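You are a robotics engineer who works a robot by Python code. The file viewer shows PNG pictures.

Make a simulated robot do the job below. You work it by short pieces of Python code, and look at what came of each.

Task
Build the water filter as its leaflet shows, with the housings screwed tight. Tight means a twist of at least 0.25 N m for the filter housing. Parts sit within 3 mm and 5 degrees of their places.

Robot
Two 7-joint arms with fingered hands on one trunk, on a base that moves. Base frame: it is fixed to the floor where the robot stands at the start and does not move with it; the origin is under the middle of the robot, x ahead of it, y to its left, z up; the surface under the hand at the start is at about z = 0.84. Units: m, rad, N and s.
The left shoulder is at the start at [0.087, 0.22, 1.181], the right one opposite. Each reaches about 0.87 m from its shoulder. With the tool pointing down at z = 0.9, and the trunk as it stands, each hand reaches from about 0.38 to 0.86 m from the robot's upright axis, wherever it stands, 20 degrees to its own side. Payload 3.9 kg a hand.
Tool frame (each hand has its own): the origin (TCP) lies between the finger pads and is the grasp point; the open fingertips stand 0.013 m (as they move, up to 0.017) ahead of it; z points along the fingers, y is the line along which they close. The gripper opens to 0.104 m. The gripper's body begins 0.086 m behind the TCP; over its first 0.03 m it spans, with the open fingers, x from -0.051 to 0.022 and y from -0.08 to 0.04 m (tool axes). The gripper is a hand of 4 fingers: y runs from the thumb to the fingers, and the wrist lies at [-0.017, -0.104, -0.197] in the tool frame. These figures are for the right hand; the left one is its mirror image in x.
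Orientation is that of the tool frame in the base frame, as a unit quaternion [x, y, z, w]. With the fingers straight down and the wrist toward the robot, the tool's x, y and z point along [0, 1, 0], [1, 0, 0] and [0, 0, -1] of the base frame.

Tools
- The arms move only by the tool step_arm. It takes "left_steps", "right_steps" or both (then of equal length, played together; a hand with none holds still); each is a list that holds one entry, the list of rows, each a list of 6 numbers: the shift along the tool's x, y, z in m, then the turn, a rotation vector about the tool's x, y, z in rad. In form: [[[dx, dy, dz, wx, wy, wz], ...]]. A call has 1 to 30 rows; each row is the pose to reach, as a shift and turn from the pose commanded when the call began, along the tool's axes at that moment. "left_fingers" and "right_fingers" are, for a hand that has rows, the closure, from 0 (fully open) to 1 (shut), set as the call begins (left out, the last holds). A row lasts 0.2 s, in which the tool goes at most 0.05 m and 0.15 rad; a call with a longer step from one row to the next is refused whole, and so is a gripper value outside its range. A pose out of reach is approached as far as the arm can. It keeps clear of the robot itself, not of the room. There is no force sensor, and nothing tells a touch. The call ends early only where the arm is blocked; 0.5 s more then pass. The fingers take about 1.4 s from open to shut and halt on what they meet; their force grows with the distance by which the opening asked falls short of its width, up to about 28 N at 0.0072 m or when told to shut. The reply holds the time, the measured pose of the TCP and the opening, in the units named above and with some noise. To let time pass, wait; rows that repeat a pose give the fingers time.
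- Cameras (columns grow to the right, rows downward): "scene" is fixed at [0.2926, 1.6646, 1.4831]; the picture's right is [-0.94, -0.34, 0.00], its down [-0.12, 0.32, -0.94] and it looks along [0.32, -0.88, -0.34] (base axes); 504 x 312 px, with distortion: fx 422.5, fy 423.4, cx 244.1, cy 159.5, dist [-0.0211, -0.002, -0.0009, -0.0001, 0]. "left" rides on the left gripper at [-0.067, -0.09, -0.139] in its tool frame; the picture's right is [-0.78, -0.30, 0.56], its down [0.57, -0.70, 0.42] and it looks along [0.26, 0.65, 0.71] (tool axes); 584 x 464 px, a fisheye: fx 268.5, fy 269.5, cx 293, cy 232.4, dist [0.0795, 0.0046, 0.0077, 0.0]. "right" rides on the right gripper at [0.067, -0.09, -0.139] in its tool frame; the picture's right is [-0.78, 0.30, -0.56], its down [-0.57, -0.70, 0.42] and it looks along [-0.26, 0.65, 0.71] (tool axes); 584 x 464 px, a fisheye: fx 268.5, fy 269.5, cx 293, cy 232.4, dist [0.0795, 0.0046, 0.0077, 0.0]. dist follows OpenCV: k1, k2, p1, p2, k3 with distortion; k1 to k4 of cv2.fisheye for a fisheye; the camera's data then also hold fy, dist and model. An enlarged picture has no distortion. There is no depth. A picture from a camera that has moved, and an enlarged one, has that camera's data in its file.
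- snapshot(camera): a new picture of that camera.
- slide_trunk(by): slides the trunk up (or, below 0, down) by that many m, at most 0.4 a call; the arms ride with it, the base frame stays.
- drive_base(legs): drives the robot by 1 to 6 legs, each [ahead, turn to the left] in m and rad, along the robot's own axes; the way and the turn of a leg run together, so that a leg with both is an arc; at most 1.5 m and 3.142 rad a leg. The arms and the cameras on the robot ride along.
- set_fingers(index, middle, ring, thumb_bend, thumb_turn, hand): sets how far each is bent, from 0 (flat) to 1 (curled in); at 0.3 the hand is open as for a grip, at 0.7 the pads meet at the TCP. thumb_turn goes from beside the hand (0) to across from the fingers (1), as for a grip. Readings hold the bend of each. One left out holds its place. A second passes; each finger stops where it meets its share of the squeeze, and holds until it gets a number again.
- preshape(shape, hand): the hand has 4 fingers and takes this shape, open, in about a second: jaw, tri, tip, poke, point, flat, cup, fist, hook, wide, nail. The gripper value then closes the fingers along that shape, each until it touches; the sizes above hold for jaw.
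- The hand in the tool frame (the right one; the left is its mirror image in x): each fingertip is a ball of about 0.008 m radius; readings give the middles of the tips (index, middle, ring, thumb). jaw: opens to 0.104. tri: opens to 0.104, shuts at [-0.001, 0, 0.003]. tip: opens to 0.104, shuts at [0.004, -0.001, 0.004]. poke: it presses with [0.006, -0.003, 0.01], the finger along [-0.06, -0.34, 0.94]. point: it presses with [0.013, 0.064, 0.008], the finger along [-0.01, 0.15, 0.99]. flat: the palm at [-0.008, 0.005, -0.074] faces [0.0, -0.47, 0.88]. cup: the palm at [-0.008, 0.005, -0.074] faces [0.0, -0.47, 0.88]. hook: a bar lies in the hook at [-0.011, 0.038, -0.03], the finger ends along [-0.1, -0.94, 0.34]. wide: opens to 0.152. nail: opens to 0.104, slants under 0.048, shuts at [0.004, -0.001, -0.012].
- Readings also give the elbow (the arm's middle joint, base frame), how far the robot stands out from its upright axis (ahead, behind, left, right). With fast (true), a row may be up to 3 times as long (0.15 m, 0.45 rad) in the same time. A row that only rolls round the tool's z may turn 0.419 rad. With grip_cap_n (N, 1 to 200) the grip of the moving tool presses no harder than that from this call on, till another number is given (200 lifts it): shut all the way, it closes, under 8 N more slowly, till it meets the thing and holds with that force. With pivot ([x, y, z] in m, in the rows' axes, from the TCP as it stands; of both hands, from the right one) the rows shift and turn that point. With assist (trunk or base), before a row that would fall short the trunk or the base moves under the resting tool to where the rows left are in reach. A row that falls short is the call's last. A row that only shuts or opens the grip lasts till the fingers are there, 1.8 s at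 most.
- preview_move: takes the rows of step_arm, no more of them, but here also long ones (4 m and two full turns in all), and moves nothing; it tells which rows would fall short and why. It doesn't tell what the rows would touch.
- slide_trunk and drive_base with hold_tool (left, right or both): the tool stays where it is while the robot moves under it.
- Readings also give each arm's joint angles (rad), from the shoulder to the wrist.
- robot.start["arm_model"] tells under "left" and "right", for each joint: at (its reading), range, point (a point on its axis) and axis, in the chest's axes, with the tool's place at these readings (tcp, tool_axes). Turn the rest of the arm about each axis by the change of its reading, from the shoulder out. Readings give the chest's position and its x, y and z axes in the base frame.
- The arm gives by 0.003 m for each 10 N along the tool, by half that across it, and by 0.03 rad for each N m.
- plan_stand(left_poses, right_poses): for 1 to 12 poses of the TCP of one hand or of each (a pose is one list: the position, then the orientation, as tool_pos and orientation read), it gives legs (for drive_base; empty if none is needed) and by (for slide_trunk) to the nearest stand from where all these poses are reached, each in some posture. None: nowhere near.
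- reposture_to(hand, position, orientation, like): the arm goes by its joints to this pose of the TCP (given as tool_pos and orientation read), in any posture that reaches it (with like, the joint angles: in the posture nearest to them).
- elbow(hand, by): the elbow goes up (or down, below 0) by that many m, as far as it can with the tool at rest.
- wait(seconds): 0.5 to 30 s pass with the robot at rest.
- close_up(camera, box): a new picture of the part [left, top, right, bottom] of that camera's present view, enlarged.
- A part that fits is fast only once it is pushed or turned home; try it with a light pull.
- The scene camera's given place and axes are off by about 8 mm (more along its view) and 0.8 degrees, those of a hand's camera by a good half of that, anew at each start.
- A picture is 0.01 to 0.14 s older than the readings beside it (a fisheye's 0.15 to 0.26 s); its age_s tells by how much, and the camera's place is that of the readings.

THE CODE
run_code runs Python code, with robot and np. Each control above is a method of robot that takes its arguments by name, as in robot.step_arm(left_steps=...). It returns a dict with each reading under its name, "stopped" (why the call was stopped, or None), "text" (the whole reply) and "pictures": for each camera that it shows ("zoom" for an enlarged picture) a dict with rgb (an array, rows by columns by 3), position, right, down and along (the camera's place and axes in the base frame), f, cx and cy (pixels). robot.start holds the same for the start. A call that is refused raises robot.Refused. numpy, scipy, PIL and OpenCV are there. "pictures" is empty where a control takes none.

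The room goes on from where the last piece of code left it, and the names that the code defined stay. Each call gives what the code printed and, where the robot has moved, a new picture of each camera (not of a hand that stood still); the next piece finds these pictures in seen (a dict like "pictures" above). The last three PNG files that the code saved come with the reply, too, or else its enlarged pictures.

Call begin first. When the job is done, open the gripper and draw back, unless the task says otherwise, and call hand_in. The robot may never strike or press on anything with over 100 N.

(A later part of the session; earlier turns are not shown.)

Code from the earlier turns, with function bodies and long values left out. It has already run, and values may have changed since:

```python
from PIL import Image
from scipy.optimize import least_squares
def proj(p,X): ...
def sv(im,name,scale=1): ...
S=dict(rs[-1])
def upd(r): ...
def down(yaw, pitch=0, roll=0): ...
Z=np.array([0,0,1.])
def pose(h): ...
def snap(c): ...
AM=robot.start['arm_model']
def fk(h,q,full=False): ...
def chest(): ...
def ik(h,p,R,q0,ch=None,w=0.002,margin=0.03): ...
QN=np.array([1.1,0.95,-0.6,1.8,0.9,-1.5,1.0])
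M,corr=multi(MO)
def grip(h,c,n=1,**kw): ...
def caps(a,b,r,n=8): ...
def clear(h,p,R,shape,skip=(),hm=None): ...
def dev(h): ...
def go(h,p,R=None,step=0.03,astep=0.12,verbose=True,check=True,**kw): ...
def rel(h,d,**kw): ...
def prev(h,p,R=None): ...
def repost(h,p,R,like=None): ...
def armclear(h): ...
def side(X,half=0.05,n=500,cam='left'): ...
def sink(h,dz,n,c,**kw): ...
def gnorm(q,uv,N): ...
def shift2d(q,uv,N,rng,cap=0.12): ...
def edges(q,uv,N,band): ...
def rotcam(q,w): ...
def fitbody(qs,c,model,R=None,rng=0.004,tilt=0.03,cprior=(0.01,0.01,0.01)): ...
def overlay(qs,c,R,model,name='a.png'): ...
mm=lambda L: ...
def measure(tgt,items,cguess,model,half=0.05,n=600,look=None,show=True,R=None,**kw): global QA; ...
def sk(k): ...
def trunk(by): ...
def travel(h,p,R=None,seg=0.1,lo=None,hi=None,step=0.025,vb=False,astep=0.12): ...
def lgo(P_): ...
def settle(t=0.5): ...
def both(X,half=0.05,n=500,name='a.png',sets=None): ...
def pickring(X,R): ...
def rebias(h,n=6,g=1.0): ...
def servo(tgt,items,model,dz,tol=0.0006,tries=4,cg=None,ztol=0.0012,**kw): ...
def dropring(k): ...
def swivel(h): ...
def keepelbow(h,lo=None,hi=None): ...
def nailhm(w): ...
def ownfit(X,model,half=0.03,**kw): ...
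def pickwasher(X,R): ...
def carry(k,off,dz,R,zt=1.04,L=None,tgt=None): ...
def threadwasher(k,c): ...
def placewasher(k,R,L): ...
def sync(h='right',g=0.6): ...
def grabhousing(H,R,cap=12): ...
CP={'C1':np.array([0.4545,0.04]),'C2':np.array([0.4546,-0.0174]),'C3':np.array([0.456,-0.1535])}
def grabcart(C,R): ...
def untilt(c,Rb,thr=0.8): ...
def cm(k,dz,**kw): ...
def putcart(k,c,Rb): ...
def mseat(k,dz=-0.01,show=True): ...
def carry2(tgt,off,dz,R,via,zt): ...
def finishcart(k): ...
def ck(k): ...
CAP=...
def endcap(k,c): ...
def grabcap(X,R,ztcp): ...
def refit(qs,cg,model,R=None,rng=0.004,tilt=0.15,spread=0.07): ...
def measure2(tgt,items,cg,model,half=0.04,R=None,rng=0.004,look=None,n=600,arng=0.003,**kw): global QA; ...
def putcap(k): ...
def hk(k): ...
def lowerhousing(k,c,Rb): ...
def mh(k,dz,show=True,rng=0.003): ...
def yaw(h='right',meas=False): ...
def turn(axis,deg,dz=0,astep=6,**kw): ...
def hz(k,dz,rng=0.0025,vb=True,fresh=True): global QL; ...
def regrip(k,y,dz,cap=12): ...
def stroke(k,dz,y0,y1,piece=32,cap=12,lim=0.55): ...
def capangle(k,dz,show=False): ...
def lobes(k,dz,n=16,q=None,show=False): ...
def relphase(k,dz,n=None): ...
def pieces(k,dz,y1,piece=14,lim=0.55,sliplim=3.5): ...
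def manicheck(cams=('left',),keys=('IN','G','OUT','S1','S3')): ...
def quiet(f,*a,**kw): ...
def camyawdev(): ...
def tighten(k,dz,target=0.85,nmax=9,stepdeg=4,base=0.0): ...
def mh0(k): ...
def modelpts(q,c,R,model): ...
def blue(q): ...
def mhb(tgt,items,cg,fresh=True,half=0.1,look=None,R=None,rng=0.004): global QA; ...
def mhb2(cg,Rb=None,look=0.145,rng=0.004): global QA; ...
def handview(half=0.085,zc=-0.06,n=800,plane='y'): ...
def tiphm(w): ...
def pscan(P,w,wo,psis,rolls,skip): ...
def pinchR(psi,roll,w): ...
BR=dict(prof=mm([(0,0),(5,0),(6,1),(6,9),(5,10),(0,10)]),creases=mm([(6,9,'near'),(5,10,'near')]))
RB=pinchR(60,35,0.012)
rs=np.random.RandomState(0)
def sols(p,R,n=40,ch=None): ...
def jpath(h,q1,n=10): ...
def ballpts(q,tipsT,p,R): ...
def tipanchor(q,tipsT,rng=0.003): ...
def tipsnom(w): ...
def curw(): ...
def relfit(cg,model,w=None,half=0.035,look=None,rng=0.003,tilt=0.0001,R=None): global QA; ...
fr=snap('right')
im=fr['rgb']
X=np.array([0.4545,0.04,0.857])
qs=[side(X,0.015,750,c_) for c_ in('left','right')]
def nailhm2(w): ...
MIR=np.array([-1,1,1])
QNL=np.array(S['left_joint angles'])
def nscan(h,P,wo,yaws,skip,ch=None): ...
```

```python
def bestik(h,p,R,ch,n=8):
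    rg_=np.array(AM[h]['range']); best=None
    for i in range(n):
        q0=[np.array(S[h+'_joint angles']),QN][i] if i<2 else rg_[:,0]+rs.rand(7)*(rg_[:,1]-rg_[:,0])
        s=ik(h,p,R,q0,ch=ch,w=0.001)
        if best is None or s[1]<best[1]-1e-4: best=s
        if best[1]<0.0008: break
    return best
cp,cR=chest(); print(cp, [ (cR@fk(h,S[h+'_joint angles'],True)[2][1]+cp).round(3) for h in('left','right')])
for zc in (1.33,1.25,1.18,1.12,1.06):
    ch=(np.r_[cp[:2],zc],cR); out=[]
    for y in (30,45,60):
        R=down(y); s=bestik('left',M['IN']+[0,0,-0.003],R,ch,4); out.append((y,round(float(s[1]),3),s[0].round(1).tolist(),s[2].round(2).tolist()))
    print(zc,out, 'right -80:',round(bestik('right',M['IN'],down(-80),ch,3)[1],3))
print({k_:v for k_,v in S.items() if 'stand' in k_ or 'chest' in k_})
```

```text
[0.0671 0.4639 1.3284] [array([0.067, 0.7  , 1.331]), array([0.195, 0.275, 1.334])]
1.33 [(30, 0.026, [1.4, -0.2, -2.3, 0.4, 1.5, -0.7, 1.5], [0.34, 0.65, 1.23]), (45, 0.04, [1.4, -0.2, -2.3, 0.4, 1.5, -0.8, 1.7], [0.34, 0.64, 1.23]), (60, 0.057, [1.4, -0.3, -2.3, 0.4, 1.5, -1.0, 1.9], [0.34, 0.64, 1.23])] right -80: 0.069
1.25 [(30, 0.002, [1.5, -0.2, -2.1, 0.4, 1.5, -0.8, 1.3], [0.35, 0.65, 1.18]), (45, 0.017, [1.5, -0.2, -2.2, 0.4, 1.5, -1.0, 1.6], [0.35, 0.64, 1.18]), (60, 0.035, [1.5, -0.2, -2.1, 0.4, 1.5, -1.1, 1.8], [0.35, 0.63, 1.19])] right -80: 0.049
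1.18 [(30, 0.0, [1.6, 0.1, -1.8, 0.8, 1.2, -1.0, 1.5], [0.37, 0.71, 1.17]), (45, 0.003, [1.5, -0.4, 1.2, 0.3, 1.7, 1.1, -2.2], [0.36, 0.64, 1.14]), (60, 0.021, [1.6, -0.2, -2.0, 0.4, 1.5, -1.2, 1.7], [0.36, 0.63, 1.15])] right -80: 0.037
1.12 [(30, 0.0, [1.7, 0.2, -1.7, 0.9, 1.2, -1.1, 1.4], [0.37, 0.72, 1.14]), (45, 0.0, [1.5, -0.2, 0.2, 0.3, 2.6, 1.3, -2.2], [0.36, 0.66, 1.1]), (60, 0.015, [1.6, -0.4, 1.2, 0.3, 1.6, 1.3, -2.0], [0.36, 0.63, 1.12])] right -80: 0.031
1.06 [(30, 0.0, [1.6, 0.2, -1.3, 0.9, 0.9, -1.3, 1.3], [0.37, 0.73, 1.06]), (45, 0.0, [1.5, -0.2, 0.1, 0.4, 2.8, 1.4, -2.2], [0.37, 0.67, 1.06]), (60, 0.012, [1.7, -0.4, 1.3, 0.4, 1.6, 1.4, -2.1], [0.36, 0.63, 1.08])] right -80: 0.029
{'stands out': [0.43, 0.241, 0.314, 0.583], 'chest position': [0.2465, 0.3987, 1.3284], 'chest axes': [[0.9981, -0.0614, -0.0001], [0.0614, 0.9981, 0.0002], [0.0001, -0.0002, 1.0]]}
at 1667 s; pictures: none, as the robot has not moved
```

```python
RN=down(-100); PBn=np.array([0.5187,0.038,0.844]); NO=np.array([0.0047,0,0])
print(sols(PBn-RN@NO,RN,30).round(2))
go('right',[0.56,0.04,1.02],RB)
ph=np.array([0.53,0.04,1.0]); print(sols(ph,RN,30).round(2)); print(S['right_joint angles'])
```

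```text
[[ 0.49  1.64 -1.57  1.97  0.86 -1.18  2.97  0.36  0.03  1.33  0.03]
 [ 0.49  1.64 -1.57  1.97  0.86 -1.18  2.97  0.36  0.03  1.33  0.03]
 [ 0.31  1.63 -1.36  1.97  0.85 -1.22  2.94  0.35  0.02  1.32  0.06]
 [ 0.14  1.6  -1.15  1.96  0.83 -1.26  2.91  0.34  0.02  1.31  0.1 ]
 [ 0.07  1.59 -1.07  1.96  0.81 -1.28  2.89  0.33  0.01  1.31  0.11]
 [-0.06  1.55 -0.91  1.95  0.79 -1.32  2.85  0.32  0.01  1.3   0.15]
 [-0.19  1.48 -0.74  1.93  0.74 -1.37  2.8   0.3   0.01  1.28  0.2 ]
 [ 0.42 -0.37  1.29  1.65 -1.08 -1.15  1.18  0.29  0.4   1.07  0.03]
 [ 0.42 -0.37  1.29  1.65 -1.08 -1.15  1.18  0.29  0.4   1.07  0.03]
 [ 2.94  2.39  2.4   1.79  0.66 -1.34  2.75  0.29  0.03  1.28  0.03]
 [ 2.87  2.44  2.5   1.79  0.61 -1.37  2.71  0.28  0.03  1.27  0.07]
 [ 1.15  1.54 -2.19  1.63 -1.96  0.99 -0.44  0.41  0.07  1.36  0.38]
 [ 1.12  1.55 -2.15  1.63 -1.96  1.   -0.45  0.41  0.06  1.36  0.41]
 [ 1.05  1.57 -2.06  1.64 -1.98  1.03 -0.46  0.4   0.06  1.35  0.51]
 [ 0.61  1.61 -1.52  1.65 -2.07  1.14 -0.52  0.37  0.04  1.33  0.79]
 [ 0.57  1.61 -1.47  1.65 -2.08  1.15 -0.53  0.37  0.03  1.33  0.78]
 [ 0.12  1.57 -0.91  1.65 -2.17  1.26 -0.61  0.34  0.02  1.31  0.69]
 [ 0.1   1.56 -0.89  1.65 -2.18  1.27 -0.61  0.34  0.02  1.31  0.69]
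 [-0.22  1.41 -0.43  1.66 -2.33  1.4  -0.73  0.3   0.01  1.27  0.54]
 [-0.02 -0.2   0.97  1.93  2.48  1.44 -2.07  0.21  0.31  1.04  0.2 ]
 [ 1.1  -0.28  2.25  1.98  2.1   0.69 -2.68  0.4   0.45  1.17  0.12]
 [ 1.21 -0.2   2.39  1.98  2.09  0.58 -2.77  0.42  0.45  1.2   0.18]]
right cmd [0.56 0.04 1.02] dev mm [-0.8 -0.8 -1.6] deg [ 0.1  -0.06  0.19] elbow z 1.1278
[[ 1.42  2.06 -2.2   2.27  1.01 -1.39  2.72  0.29  0.02  1.42  0.24]
 [ 0.95  2.04 -1.74  2.29  1.07 -1.35  2.75  0.3   0.02  1.43  0.23]
 [-0.66  1.3   0.18  2.19  0.77 -1.81  2.47  0.23 -0.01  1.27  0.19]
 [ 0.54 -0.3   1.16  1.94 -1.12 -1.49  0.91  0.33  0.4   1.09  0.1 ]
 [ 0.77 -0.34  1.41  1.94 -1.25 -1.33  0.84  0.36  0.43  1.12  0.06]
 [ 2.94  1.75  2.47  2.19  1.1  -1.21  2.82  0.33  0.04  1.46  0.03]
 [ 2.85  1.72  2.54  2.19  1.11 -1.19  2.83  0.33  0.05  1.47  0.03]
 [ 1.77  2.05 -2.36  1.92 -2.02  1.4  -0.77  0.3   0.02  1.41  0.2 ]
 [ 1.75  2.05 -2.35  1.92 -2.02  1.4  -0.77  0.3   0.02  1.41  0.21]
 [ 0.91  2.01 -1.55  1.94 -1.91  1.33 -0.74  0.31  0.02  1.43  0.56]
 [ 0.42  2.02 -1.07  1.93 -1.85  1.3  -0.73  0.32  0.03  1.44  0.55]
 [ 0.2   2.03 -0.86  1.92 -1.82  1.28 -0.72  0.32  0.03  1.44  0.54]
 [ 0.11  2.03 -0.78  1.91 -1.81  1.27 -0.72  0.32  0.03  1.44  0.53]
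 [-0.34  2.12 -0.39  1.88 -1.72  1.18 -0.7   0.33  0.05  1.46  0.45]
 [-0.09  0.14  0.81  2.19  2.64  1.98 -2.12  0.22  0.22  1.04  0.03]
 [ 2.07  0.57  2.52  2.12  0.22  0.11 -1.89  0.48  0.32  1.49  0.05]
 [ 2.07  0.56  2.52  2.14  0.35  0.09 -2.    0.48  0.33  1.49  0.04]
 [ 2.09  0.63  2.54  2.05 -0.15  0.16 -1.55  0.48  0.31  1.5   0.03]
 [ 2.06  0.54  2.54  2.19  0.61  0.06 -2.25  0.48  0.33  1.49  0.03]]
[-0.733, 0.367, 0.719, 2.274, 1.122, -0.892, -1.122]
at 1668 s; pictures: scene, right
```

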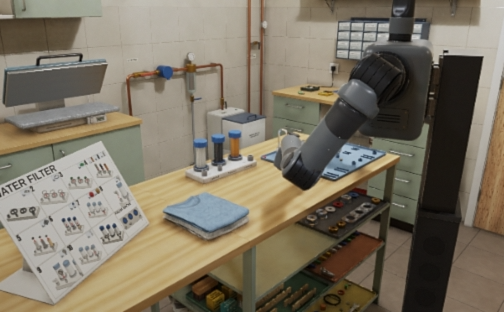

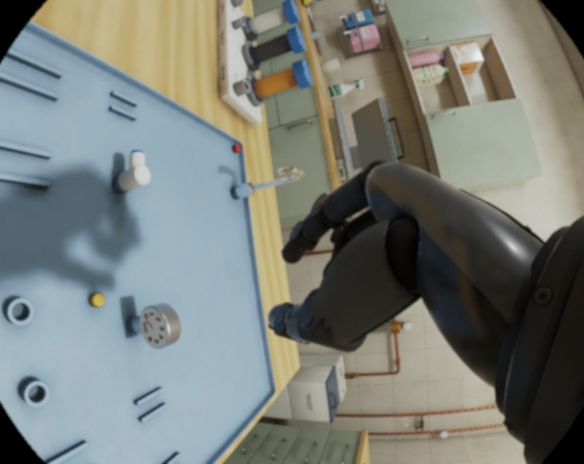

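```python
NMID=np.array([0.0047,-0.0002,-0.0125])
def pscanN(P,w,wo,psis,rolls,skip):
    for ro in rolls:
        out=[]
        for ps in psis:
            R=pinchR(ps,ro,w); p=np.array(P)-R@NMID; q,e,el=ik('right',p,R,QN); cl=clear('right',p,R,None,skip,nailhm2(wo))
            out.append('%d:%.0f%s%s'%(ps,cl[0]*1000,cl[1],'' if e<0.002 else '(X)'))
        print('lean',ro,' '.join(out))
print('IN'); pscanN(M['IN']+[0,0,0.01],0.010,0.02,range(45,136,15),(10,15,20,25,35),('IN',))
print('brass'); pscanN(PBn+[0,0,0.01],0.010,0.02,range(45,136,15),(0,10,15,20,25,35),('brass',))
```

```text
IN
lean 10 45:-12S1 60:-5S1 75:-2S1 90:-3S1 105:-10S1 120:-15S1(X) 135:-18S1(X)
lean 15 45:-9S1 60:-3S1 75:0S1 90:2S1 105:-2S1 120:-9S1(X) 135:-16S1(X)
lean 20 45:-7S1 60:-0S1 75:3S1 90:4S1 105:6S1 120:-2S1(X) 135:-12S1(X)
lean 25 45:-4S1 60:2S1 75:5S1 90:6S1 105:9S1 120:5S1 135:-6S1(X)
lean 35 45:3S1 60:8S1 75:11S1 90:11S1 105:13S1 120:8S1 135:-2S1(X)
brass
lean 0 45:-14gauge 60:-10gauge 75:-9gauge 90:-8gauge 105:-1gauge 120:4gauge 135:-7gauge
lean 10 45:-10gauge 60:-6gauge 75:-4gauge 90:-3gauge 105:-0gauge 120:5gauge 135:-5gauge
lean 15 45:-8gauge 60:-4gauge 75:-3gauge 90:-0gauge 105:1gauge 120:5gauge 135:-4gauge
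lean 20 45:-6gauge 60:-2gauge 75:-0gauge 90:2gauge 105:4gauge 120:5gauge 135:-4gauge
lean 25 45:-3gauge 60:1gauge 75:2gauge 90:4gauge 105:6gauge 120:5gauge 135:-4gauge
lean 35 45:3gauge 60:7gauge 75:8gauge 90:8gauge 105:11gauge 120:5gauge 135:-4gauge
at 1668 s; pictures: none, as the robot has not moved
```

```python
go('left',[0.52,0.46,0.97],down(-72,45),verbose=False)
RN=down(-92)
for pp,RR,like in (([0.58,0.04,1.03],down(0),[-0.6,1.0,0.35,2.0,1.2,-1.4,0.5]),([0.56,0.04,1.02],RN,[-0.55,1.35,0.05,2.19,0.8,-1.75,2.35])):
    pp=np.array(pp); ql,e_,el_=ik('right',pp,RR,np.array(like)); J=jpath('right',ql); print(ql.round(2),e_,el_,J.min(0).round(3),J.max(0).round(3))
    assert J[:,2].min()>0.97 and e_<0.002
    repost('right',pp,RR,ql); print(swivel('right'))
upd(robot.preshape(shape='nail',hand='right')); grip('right',0.75,3,grip_cap_n=5); print(S['right_finger_gap'],S['right_fingertips'])
pn=PBn-RN@NO
go('right',np.r_[pn[:2],0.96],RN); print(S['right_joint angles'],prev('right',np.r_[pn[:2],0.84],RN))
```

```text
[-0.76  0.81  0.62  2.17  0.9  -1.05  0.27] 1.4249698338833433e-05 [0.1254 0.0287 1.1947] [0.56  0.039 1.018] [0.58  0.042 1.03 ]
ik [-0.76  0.81  0.62  2.17  0.9  -1.05  0.27] 0.0 [0.1254 0.0287 1.1947]
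(array([-0.8074, -1.014 ,  0.4   ]), array([ 0.2545, -0.0298,  0.0857])) [-0.74, 0.794, 0.621, 2.169, 0.901, -1.065, 0.25]
(np.float64(64.4768402764654), np.float64(0.24146441354866222))
[-0.63  1.34  0.2   2.16  0.76 -1.77  2.32] 6.131885406157092e-06 [ 0.238  -0.0086  1.2827] [0.56  0.04  1.005] [0.58  0.079 1.029]
ik [-0.63  1.34  0.2   2.16  0.76 -1.77  2.32] 0.0 [ 0.238  -0.0086  1.2827]
(array([ 0.3567,  0.1737, -0.1   ]), array([ 0.134 , -0.0912, -0.0425])) [-0.592, 1.286, 0.201, 2.155, 0.716, -1.808, 2.286]
(np.float64(84.43309957515993), np.float64(0.24063416024272177))
0.0265 [[0.0086, 0.0199, -0.0122], [-0.0111, -0.0029, -0.0462], [-0.0304, -0.0061, -0.054], [0.0007, -0.0223, -0.013]]
right cmd [0.514  0.0382 0.96  ] dev mm [-0.9  0.2  0.9] deg [ 0.16 -0.2   0.07] elbow z 1.2594
[-0.721, 1.22, 0.103, 2.19, 0.569, -1.686, 2.365] every row is in reach
right fingertips at the last pose, as now bent (base frame): [[0.486, -0.192, 0.851], [0.478, -0.162, 0.886], [0.463, -0.151, 0.894], [0.497, -0.151, 0.853]]
at 1679 s; pictures: scene, right, left
```

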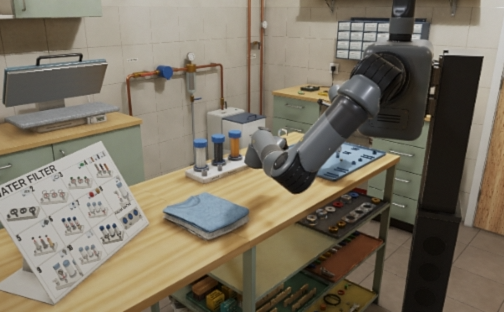

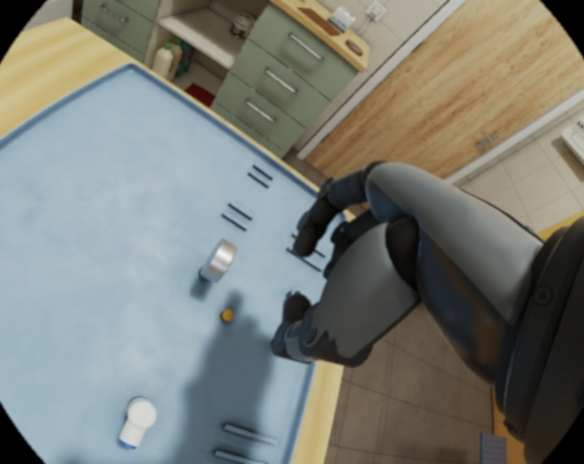

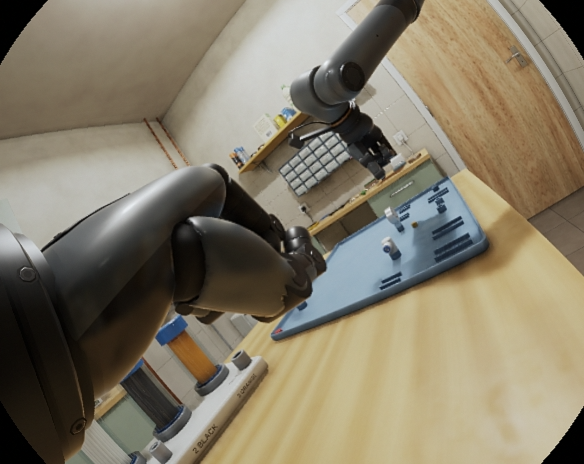

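```python
def ballpts(q,tipsT,p,R,backs=None):
    Ps=[];Ns=[]
    if backs is None: backs=((0.05,0.5,-0.87),(0,-0.47,-0.88)) if tipsT[0][2]>-0.005 else ((0,0.95,-0.3),(0,-0.95,-0.3))
    for b,back,r in zip(tipsT,backs,(0.008,0.0083)):
        X=p+R@b; a=X-q['position']; a/=np.linalg.norm(a); e1=np.cross(a,Z); e1/=np.linalg.norm(e1); e2=np.cross(a,e1)
        th=np.linspace(0,2*np.pi,80,endpoint=False); D=np.outer(np.cos(th),e1)+np.outer(np.sin(th),e2); kk=D@(R@np.array(back))<0.05
        Pw=X+r*D[kk]; n=proj(q,Pw+0.001*D[kk])-proj(q,Pw); Ps.append(Pw); Ns.append(n/np.linalg.norm(n,axis=1)[:,None])
    return np.vstack(Ps),np.vstack(Ns)
def tipsnomN(w,h='right'):
    d=np.sqrt((w+0.0163)**2-0.0085**2)/2
    return np.array([[0.009,d-0.0008,-0.0122],[0.0005,-d-0.0008,-0.0125]])*(MIR if h=='left' else 1)
def nview(X,h='right',half=0.03,n=600,cams=('left','right')):
    settle(); p,R=pose(h); t=np.array(S[h+'_fingertips'])[[0,3]]; w=np.linalg.norm(t[0]-t[1])-0.0163; qs=[]
    for c_ in cams:
        q=side(X,half,n,c_); q['apts']=np.repeat(ballpts(q,tipsnomN(w,h),p,R)[0],2,0); qs.append(q)
    return qs,p+R@(tipsnomN(w,h).mean(0))
go('right',np.r_[pn[:2],0.88],RN,step=0.02); go('left',[0.47,0.36,0.93],down(-72,45),verbose=False)
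sync(); go('right',np.r_[pn[:2],0.858],RN,step=0.006)
QA,mid=nview(PBn+[0,0,0.012]); c,Rb,inl=fitbody(QA,PBn,BR,tilt=0.0001); print(c,inl,(mid-c)*1000); overlay(QA,c,Rb,BR)
c1=fitbody(QA[1:],np.r_[c[:2],0.8435],BR,tilt=0.0001,cprior=(0.01,0.01,0.00001))[0]; print('own',(mid-c1)*1000)
```

```text
right cmd [0.514  0.0382 0.88  ] dev mm [ 0.1 -0.8  0.6] deg [ 0.11  0.02 -0.04] elbow z 1.2263
right cmd [0.514  0.0382 0.858 ] dev mm [ 0.6 -0.8  0.6] deg [ 0.13 -0.09  0.07] elbow z 1.2118
[0.5172 0.0404 0.8437] [np.float64(0.24), np.float64(0.45)] [ 1.9287 -2.4062 27.4829]
own [ 2.0371 -2.2998 27.659 ]
at 1683 s; pictures: scene, right, left, a.png
```

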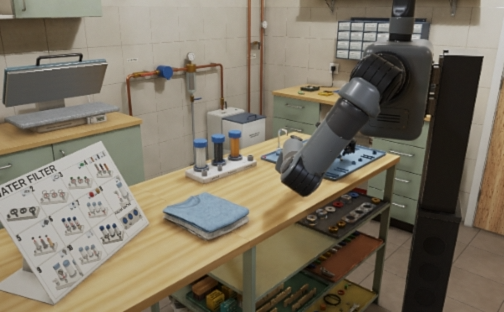

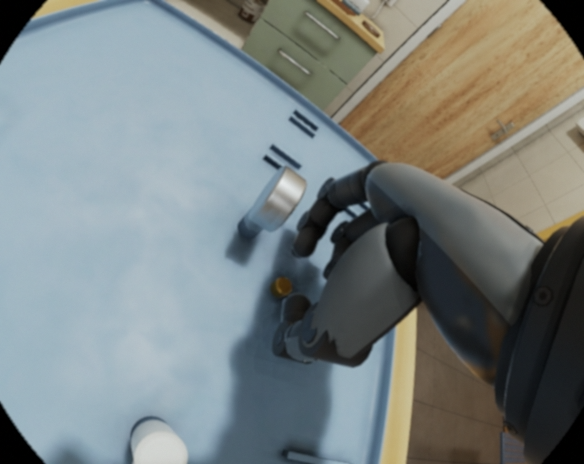

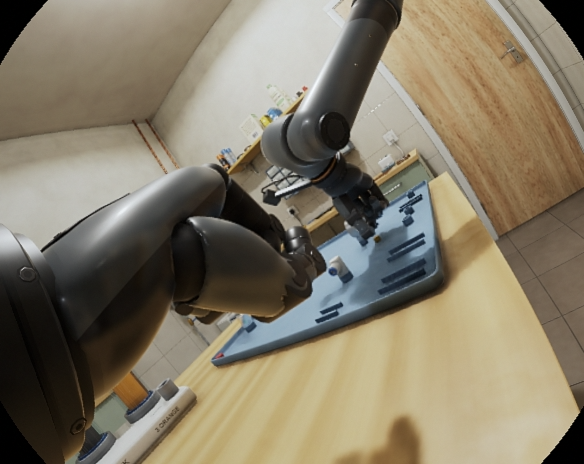

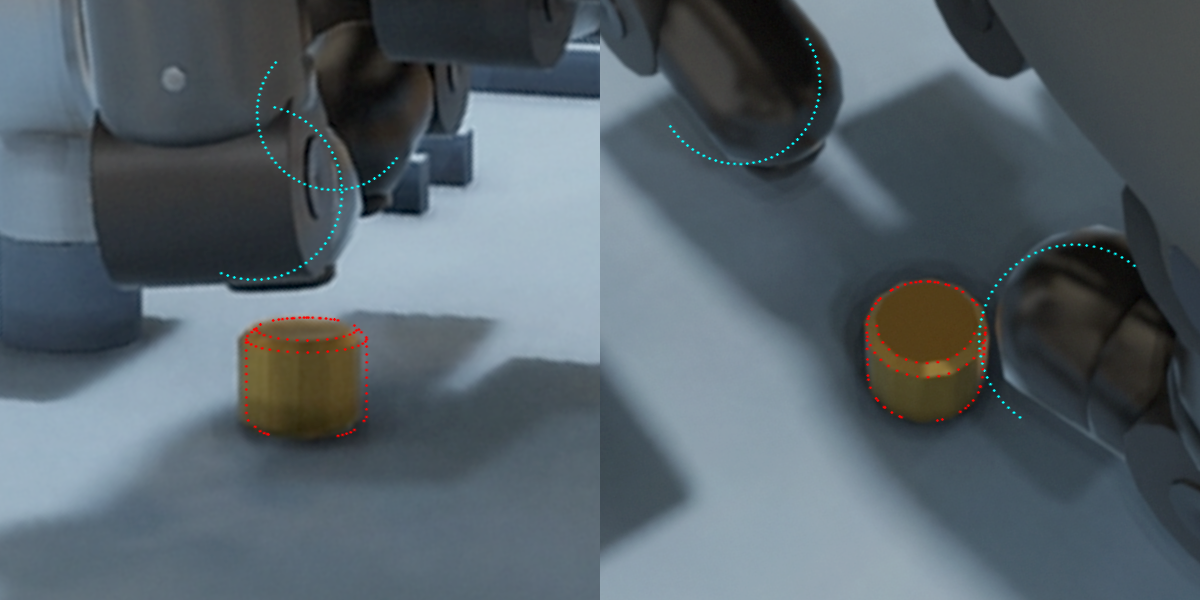

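```python
def tipanchor(q,tipsT,rng=0.0035,h='right'):
    p,R=pose(h); Pw,N=ballpts(q,tipsT,p,R); gnorm(q,np.zeros((1,2)),np.zeros((1,2)))
    px=q['f']/np.linalg.norm(Pw.mean(0)-q['position']); uv=proj(q,Pw); sh=shift2d(q,uv,N,int(rng*px)); w=np.zeros(3)
    for it in range(2):
        e,g=edges(q,uv+sh if it==0 else proj(rotcam(q,w),Pw),N,4)
        f=lambda w: np.r_[((proj(rotcam(q,w),Pw[g])-e[g])*N[g]).sum(1),w@q['along']/0.0007]
        w=least_squares(f,w,loss='cauchy',f_scale=1.5,x_scale=1e-3).x
    r=f(w)[:-1]; q=rotcam(q,w); q['anch']=(np.round(sh/px*1000,1),round((abs(r)<2).sum()/len(N),2)); q['apts']=np.repeat(Pw,2,0); return q
def relfitN(cg,model,h='right',cams=('left','right'),half=0.035,rng=0.004,tilt=0.0001,zfix=None):
    global QA
    settle(); p,Rt=pose(h); t=np.array(S[h+'_fingertips'])[[0,3]]; w=np.linalg.norm(t[0]-t[1])-0.0163; tn=tipsnomN(w,h); mid=p+Rt@tn.mean(0)
    QA=[tipanchor(side((mid+cg)/2,half,600,c_),tn,h=h) for c_ in cams]
    if zfix is None: c,Rb,inl=fitbody(QA,cg,model,tilt=tilt,rng=rng)
    else: c,Rb,inl=fitbody(QA,np.r_[cg[:2],mid[2]-zfix],model,tilt=tilt,rng=rng,cprior=(0.01,0.01,0.00001))
    overlay(QA,c,Rb,model)
    print('w %.1f'%(w*1000),'pinch minus part (mm)',((mid-c)*1000).round(2),'part',c,'tilt',np.degrees(Rb[:2,2]).round(1),np.array(inl),[q['anch'] for q in QA]); return mid-c,c,Rb
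e,c,Rb=relfitN(c,BR)
```

```text
w 28.0 pinch minus part (mm) [-0.1  -0.44 27.12] part [0.519  0.0386 0.8439] tilt [0. 0.] [0.15 0.49] [(array([2.3, 0.7]), np.float64(0.4)), (array([1.1, 1.6]), np.float64(0.34))]
at 1684 s; pictures: scene, a.png
```

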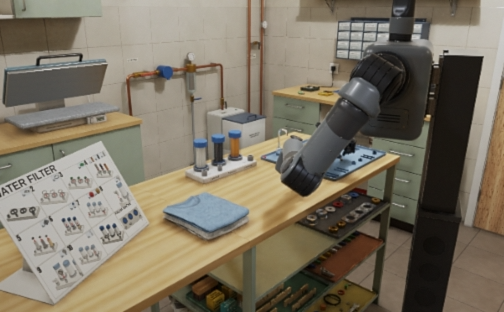

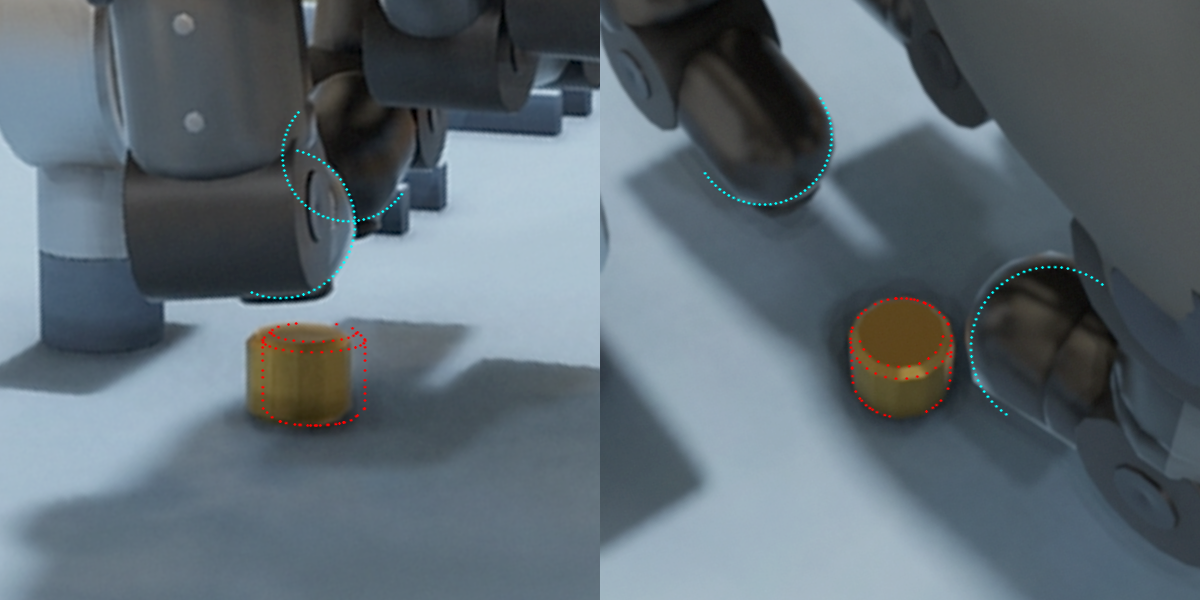

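```python
rel('right',[0.0016,0.0015,-0.006],step=0.003)
e,c,Rb=relfitN(c,BR); a0=np.array(Image.open('a.png'))
rel('right',[0,0,-0.008],step=0.003)
e,c,Rb=relfitN(c,BR); a1=np.array(Image.open('a.png')); sv(np.vstack([a0,a1]),'a.png')
```

```text
right cmd [0.5156 0.0397 0.852 ] dev mm [-0.3  0.5 -0.2] deg [ 0.11  0.02 -0.04] elbow z 1.2083
w 28.0 pinch minus part (mm) [ 1.8   0.6  21.12] part [0.5184 0.0403 0.8433] tilt [0. 0.] [0.13 0.57] [(array([ 2.1, -0.5]), np.float64(0.3)), (array([-0.8,  0.1]), np.float64(0.41))]
right cmd [0.5156 0.0397 0.844 ] dev mm [-0.1 -1.7  0. ] deg [ 0.13 -0.09 -0.04] elbow z 1.205
w 28.0 pinch minus part (mm) [ 1.03 -1.72 12.79] part [0.5192 0.0404 0.8436] tilt [-0.  0.] [0.29 0.57] [(array([ 1.4, -0.1]), np.float64(0.46)), (array([ 1.9, -1.6]), np.float64(0.53))]
at 1687 s; pictures: scene, right, a.png
```

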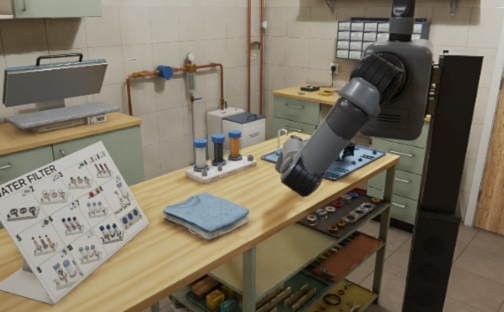

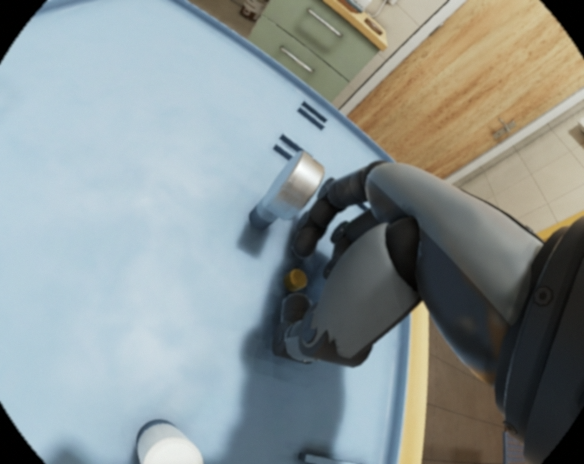

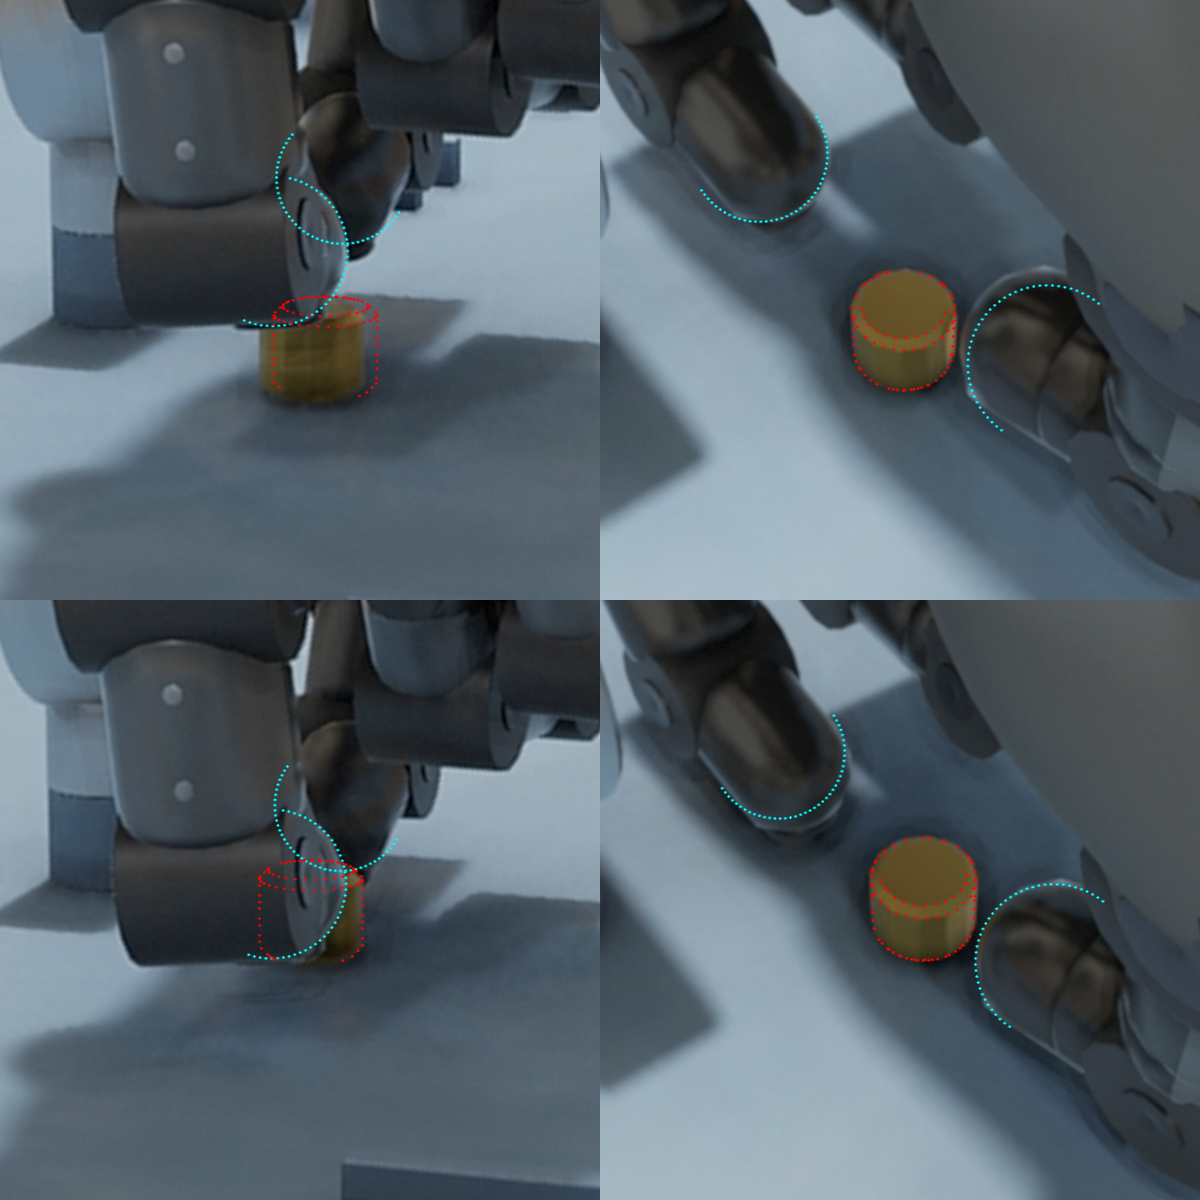

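```python
rel('right',[-0.0003,0.001,-0.0035],step=0.002); settle()
sink('right',0.0005,1,1.0,grip_cap_n=5); grip('right',1.0,2); print(S['right_finger_gap'],S['right_fingertips'],dev('right')[0])
QA,mid=nview(c+[0,0,0.008],half=0.025); a0=np.hstack([q['rgb'] for q in QA])
rel('right',[0,0,0.013],step=0.004); settle(); print(S['right_finger_gap'],S['right_fingertips'])
QA,mid=nview(c+[0,0,0.018],half=0.025); a1=np.hstack([q['rgb'] for q in QA]); sv((255*(np.vstack([a0,a1])/255.)**0.7).astype(np.uint8),'a.png')
```

```text
right cmd [0.5153 0.0407 0.8405] dev mm [ 1.3 -0.7  0.7] deg [ 0.13 -0.09 -0.04] elbow z 1.2026
0.0057 [[0.008, 0.0081, -0.011], [-0.0111, -0.0027, -0.0549], [-0.0306, -0.0063, -0.0619], [0.0014, -0.0153, -0.0136]] [ 2.1988 -1.241   1.2   ]
right cmd [0.5153 0.0407 0.853 ] dev mm [-0.8  0.6  0.1] deg [ 0.13 -0.09  0.07] elbow z 1.2117
0.0057 [[0.008, 0.0081, -0.011], [-0.0111, -0.0027, -0.0549], [-0.0306, -0.0063, -0.0619], [0.0014, -0.0153, -0.0136]]
at 1693 s; pictures: scene, right, a.png
```

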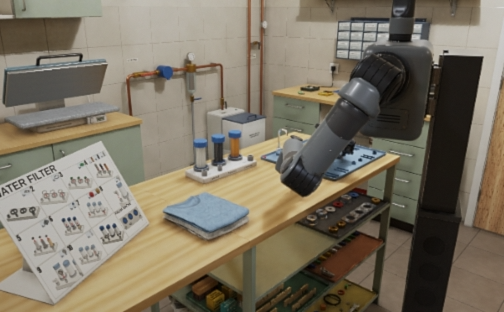

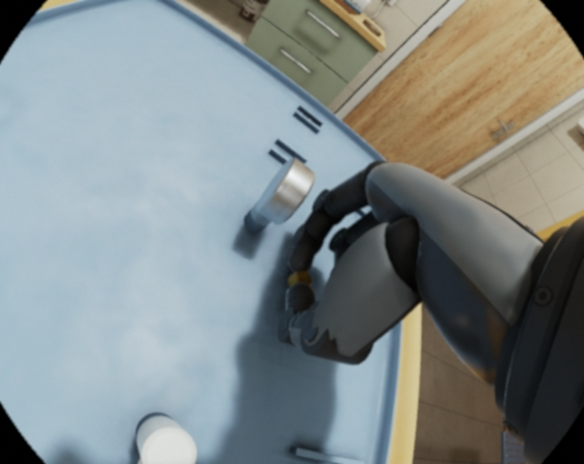

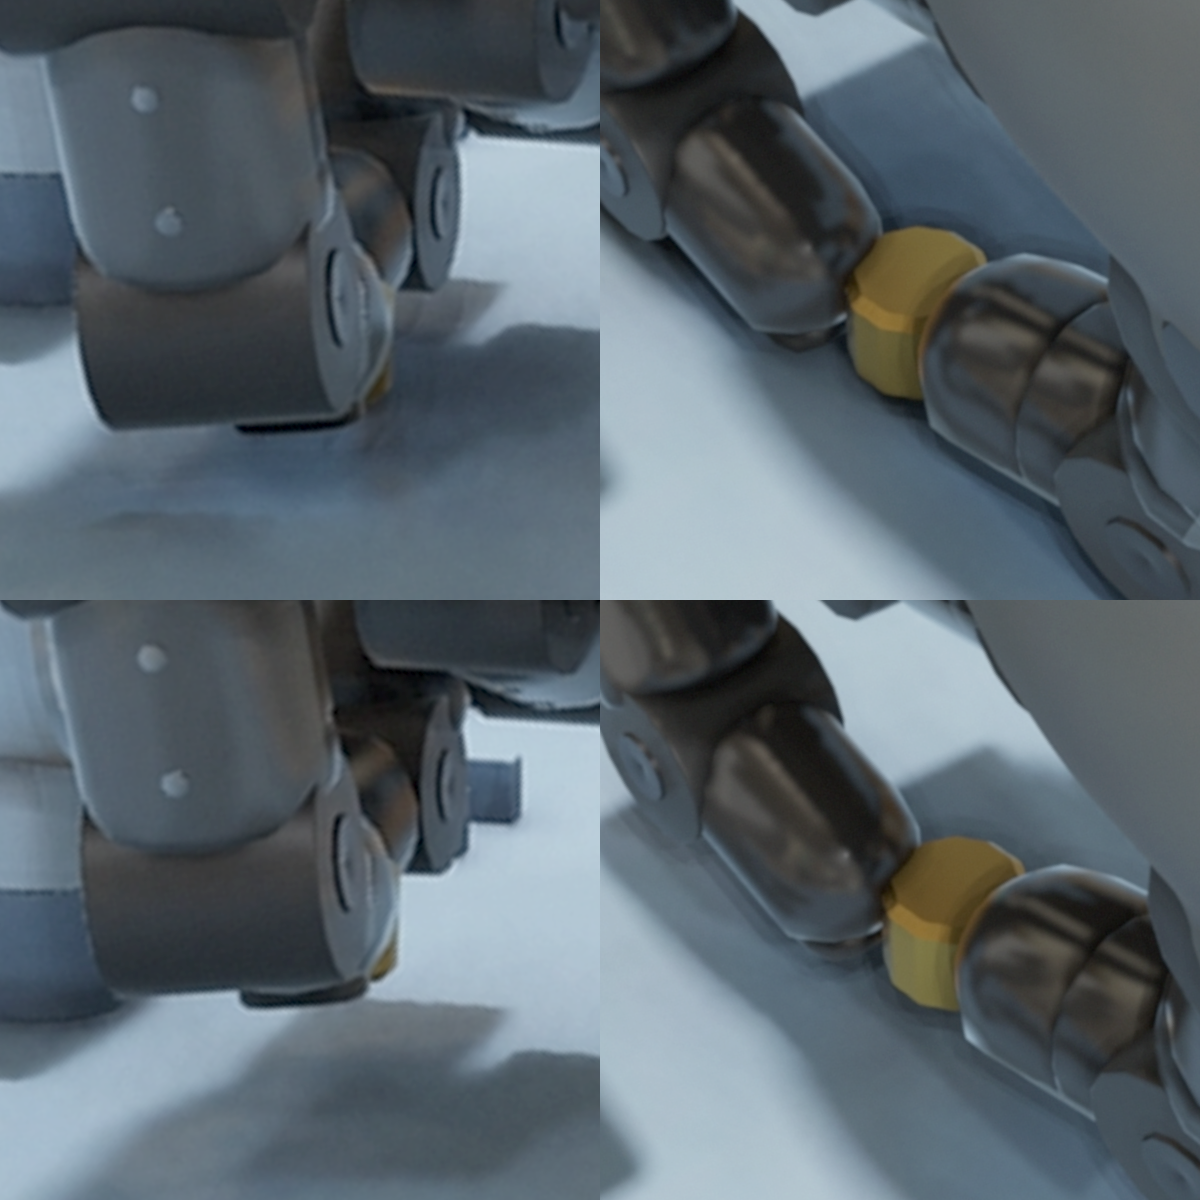

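```python
settle(4); print(S['right_finger_gap'],S['right_fingertips'])
go('left',[0.52,0.50,1.0],down(-65,40),verbose=False); go('left',[0.56,0.80,1.04],down(-40,35))
assert S['right_finger_gap']>0.004
rel('right',[0,0,0.03],step=0.006); rel('right',[0,0,0.04],step=0.012)
travel('right',[0.63,0.10,0.92],down(-55),step=0.015,astep=0.08,lo=40,hi=90,seg=0.07); assert S['right_finger_gap']>0.004
travel('right',[0.64,0.30,0.90],down(-25),step=0.015,astep=0.08,lo=35,hi=75); assert S['right_finger_gap']>0.004
ST=np.array([0.62,0.52,0.8414]); R=down(-15)
travel('right',np.r_[(ST-R@NO)[:2],0.87],R,step=0.015,astep=0.08); print(swivel('right'),S['right_fingertips'])
settle(); q=side(pose('right')[0]+pose('right')[1]@NO,0.03,500,'right'); sv(q['rgb'],'a.png')
```

```text
0.0057 [[0.008, 0.0081, -0.011], [-0.0111, -0.0027, -0.0549], [-0.0306, -0.0063, -0.0619], [0.0014, -0.0153, -0.0136]]
left cmd [0.56 0.8  1.04] dev mm [-1.9  2.4  1. ] deg [-0.19  0.    0.01] elbow z 1.2207
right cmd [0.5153 0.0407 0.883 ] dev mm [-0.  -0.7  1.4] deg [ 0.13 -0.09 -0.04] elbow z 1.2292
right cmd [0.5153 0.0407 0.923 ] dev mm [-0.1  0.3  0.5] deg [ 0.13 -0.09  0.07] elbow z 1.2445
right cmd [0.63 0.1  0.92] dev [1.4 0.6 0.9] [ 0.2   0.11 -0.14] q [-0.3  1.3 -0.3  2.   0.4 -1.3  2. ] elbow z 1.2457 gap 0.0068
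right cmd [0.64 0.3  0.9 ] dev [ 1.3 -1.2  1.5] [-0.08 -0.24 -0.28] q [-0.1  0.7 -0.4  2.  -0.  -1.4  1.4] elbow z 1.1037 gap 0.0064
right cmd [0.6188 0.5155 0.87  ] dev [1.5 0.4 0.5] [-0.15 -0.17  0.2 ] q [ 0.3  0.4 -0.8  1.6 -0.2 -1.5  1.5] elbow z 1.0694 gap 0.0064
(np.float64(31.374597990598772), np.float64(0.1772494145057161)) [[0.0077, 0.0083, -0.0116], [-0.0117, -0.0021, -0.0555], [-0.0304, -0.0055, -0.0633], [0.0015, -0.015, -0.0131]]
at 1717 s; pictures: scene, right, left, a.png
```

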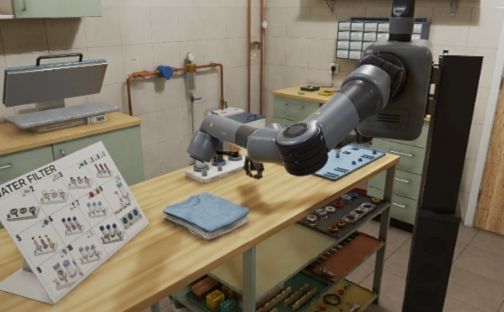

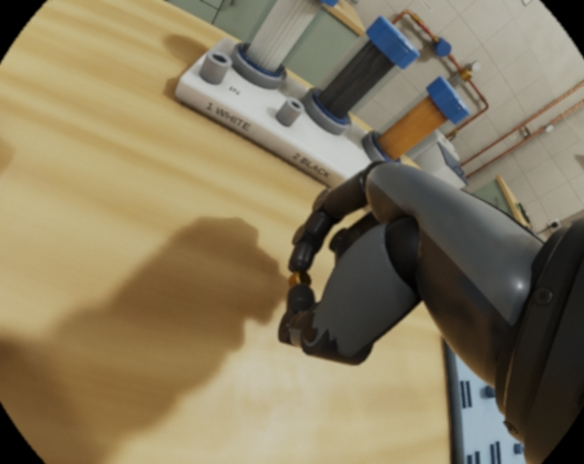

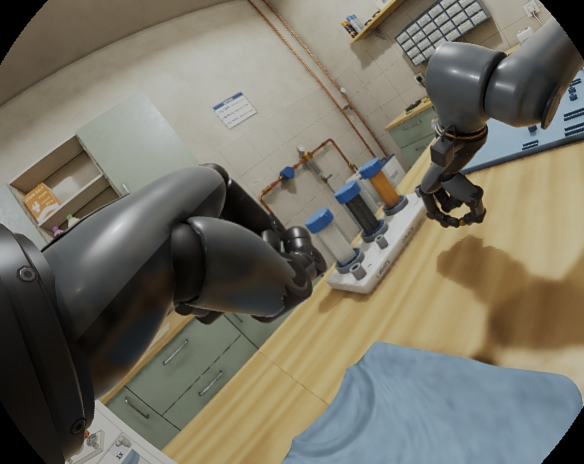

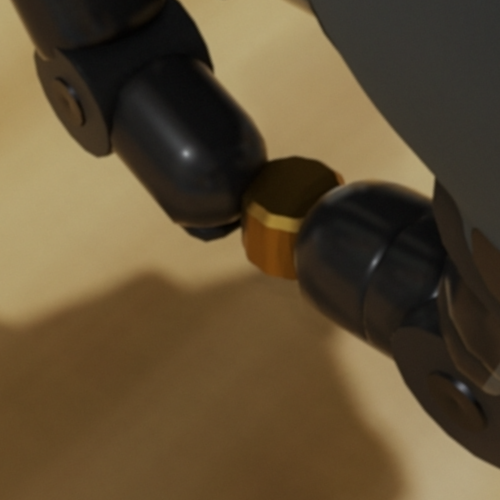

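```python
go('left',[0.56,0.76,0.97],down(-42,42),verbose=False)
sync(); go('right',np.r_[(ST-R@NO)[:2],0.848],R,step=0.006); settle()
a0=side(ST+[0,0,0.012],0.025,600)['rgb']
rel('right',[0,0,-0.007],step=0.003); settle()
a1=side(ST+[0,0,0.012],0.025,600)['rgb']; sv((255*(np.hstack([a0,a1])/255.)**0.7).astype(np.uint8),'a.png'); print(dev('right'),pose('right')[0])
```

```text
right cmd [0.6188 0.5155 0.848 ] dev mm [-1.1  0.8  0.5] deg [-0.15 -0.17  0.2 ] elbow z 1.0681
right cmd [0.6188 0.5155 0.841 ] dev mm [-1.5 -0.8  0. ] deg [-0.15 -0.17  0.2 ] elbow z 1.0645
(array([-1.4009, -0.793 , -0.1   ]), array([-0.1496, -0.1736,  0.1952])) [0.6174 0.5147 0.8409]
at 1721 s; pictures: scene, right, left, a.png
```

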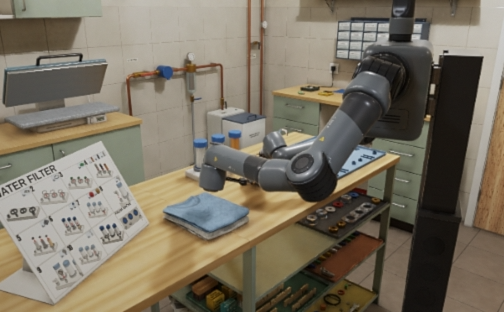

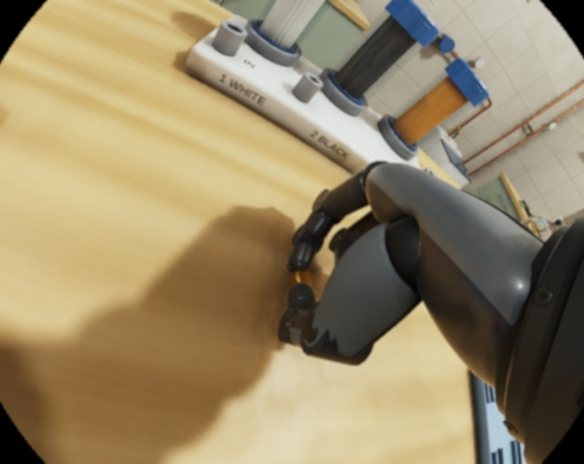

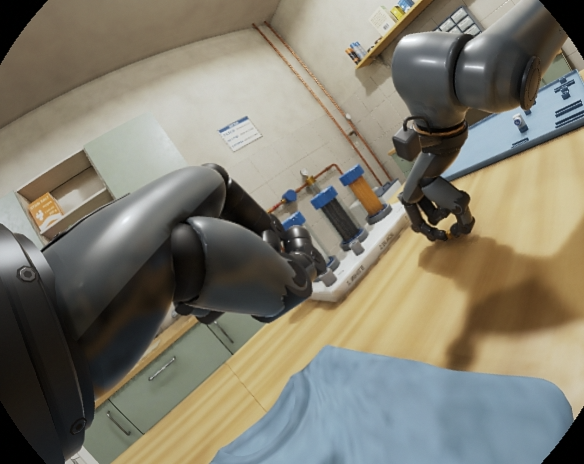

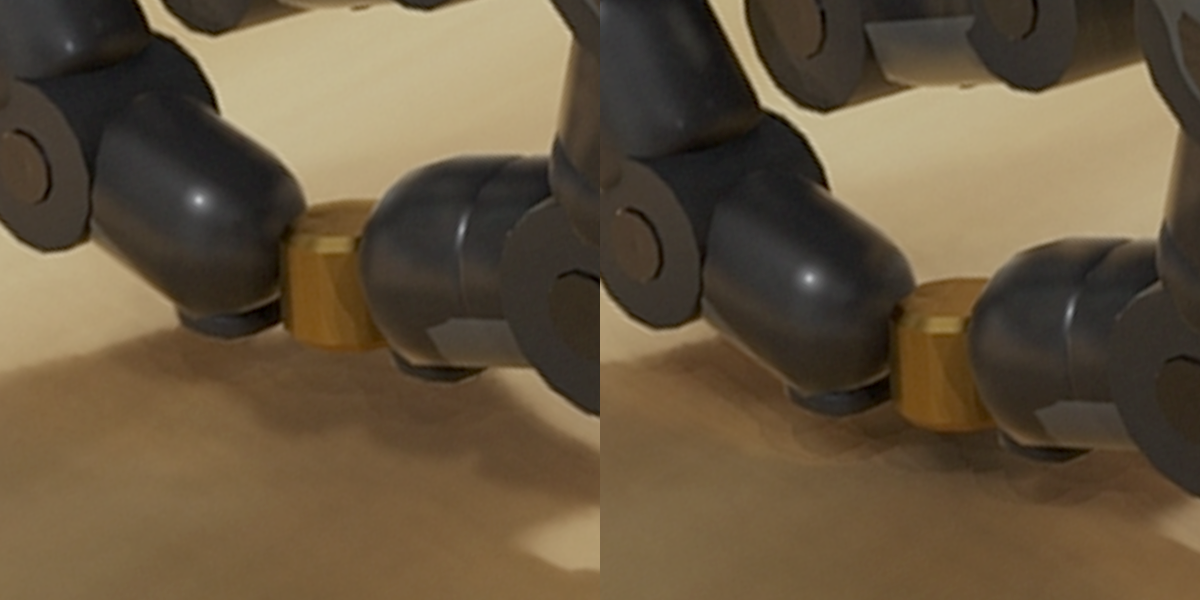

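```python
rel('right',[0,0,-0.0032],step=0.0016); settle(); print(dev('right')[0])
a0=side(ST+[0,0,0.012],0.025,500)['rgb']
grip('right',0.86,2); settle(); a1=side(ST+[0,0,0.012],0.025,500)['rgb']; print(S['right_finger_gap'])
grip('right',0.76,2); rel('right',[0,0,0.03],step=0.008); settle()
QA=[side(ST+[0,0,0.012],0.025,500,c_) for c_ in('left','right')]
cS,Rb,inl=fitbody(QA,ST,BR,tilt=0.0001,rng=0.006); print(cS,inl); overlay(QA,cS,Rb,BR,'b.png')
sv((255*(np.hstack([a0,a1])/255.)**0.7).astype(np.uint8),'a.png')
```

```text
right cmd [0.6188 0.5155 0.8378] dev mm [-0.6  0.   0.8] deg [-0.15 -0.17  0.2 ] elbow z 1.0653
[-0.5118 -0.0792  0.9   ]
0.0146
right cmd [0.6188 0.5155 0.8678] dev mm [-0.9 -0.8  0. ] deg [-0.06 -0.25  0.09] elbow z 1.0663
[0.6162 0.5176 0.8387] [np.float64(0.59), np.float64(0.16)]
at 1727 s; pictures: scene, right, b.png, a.png
```

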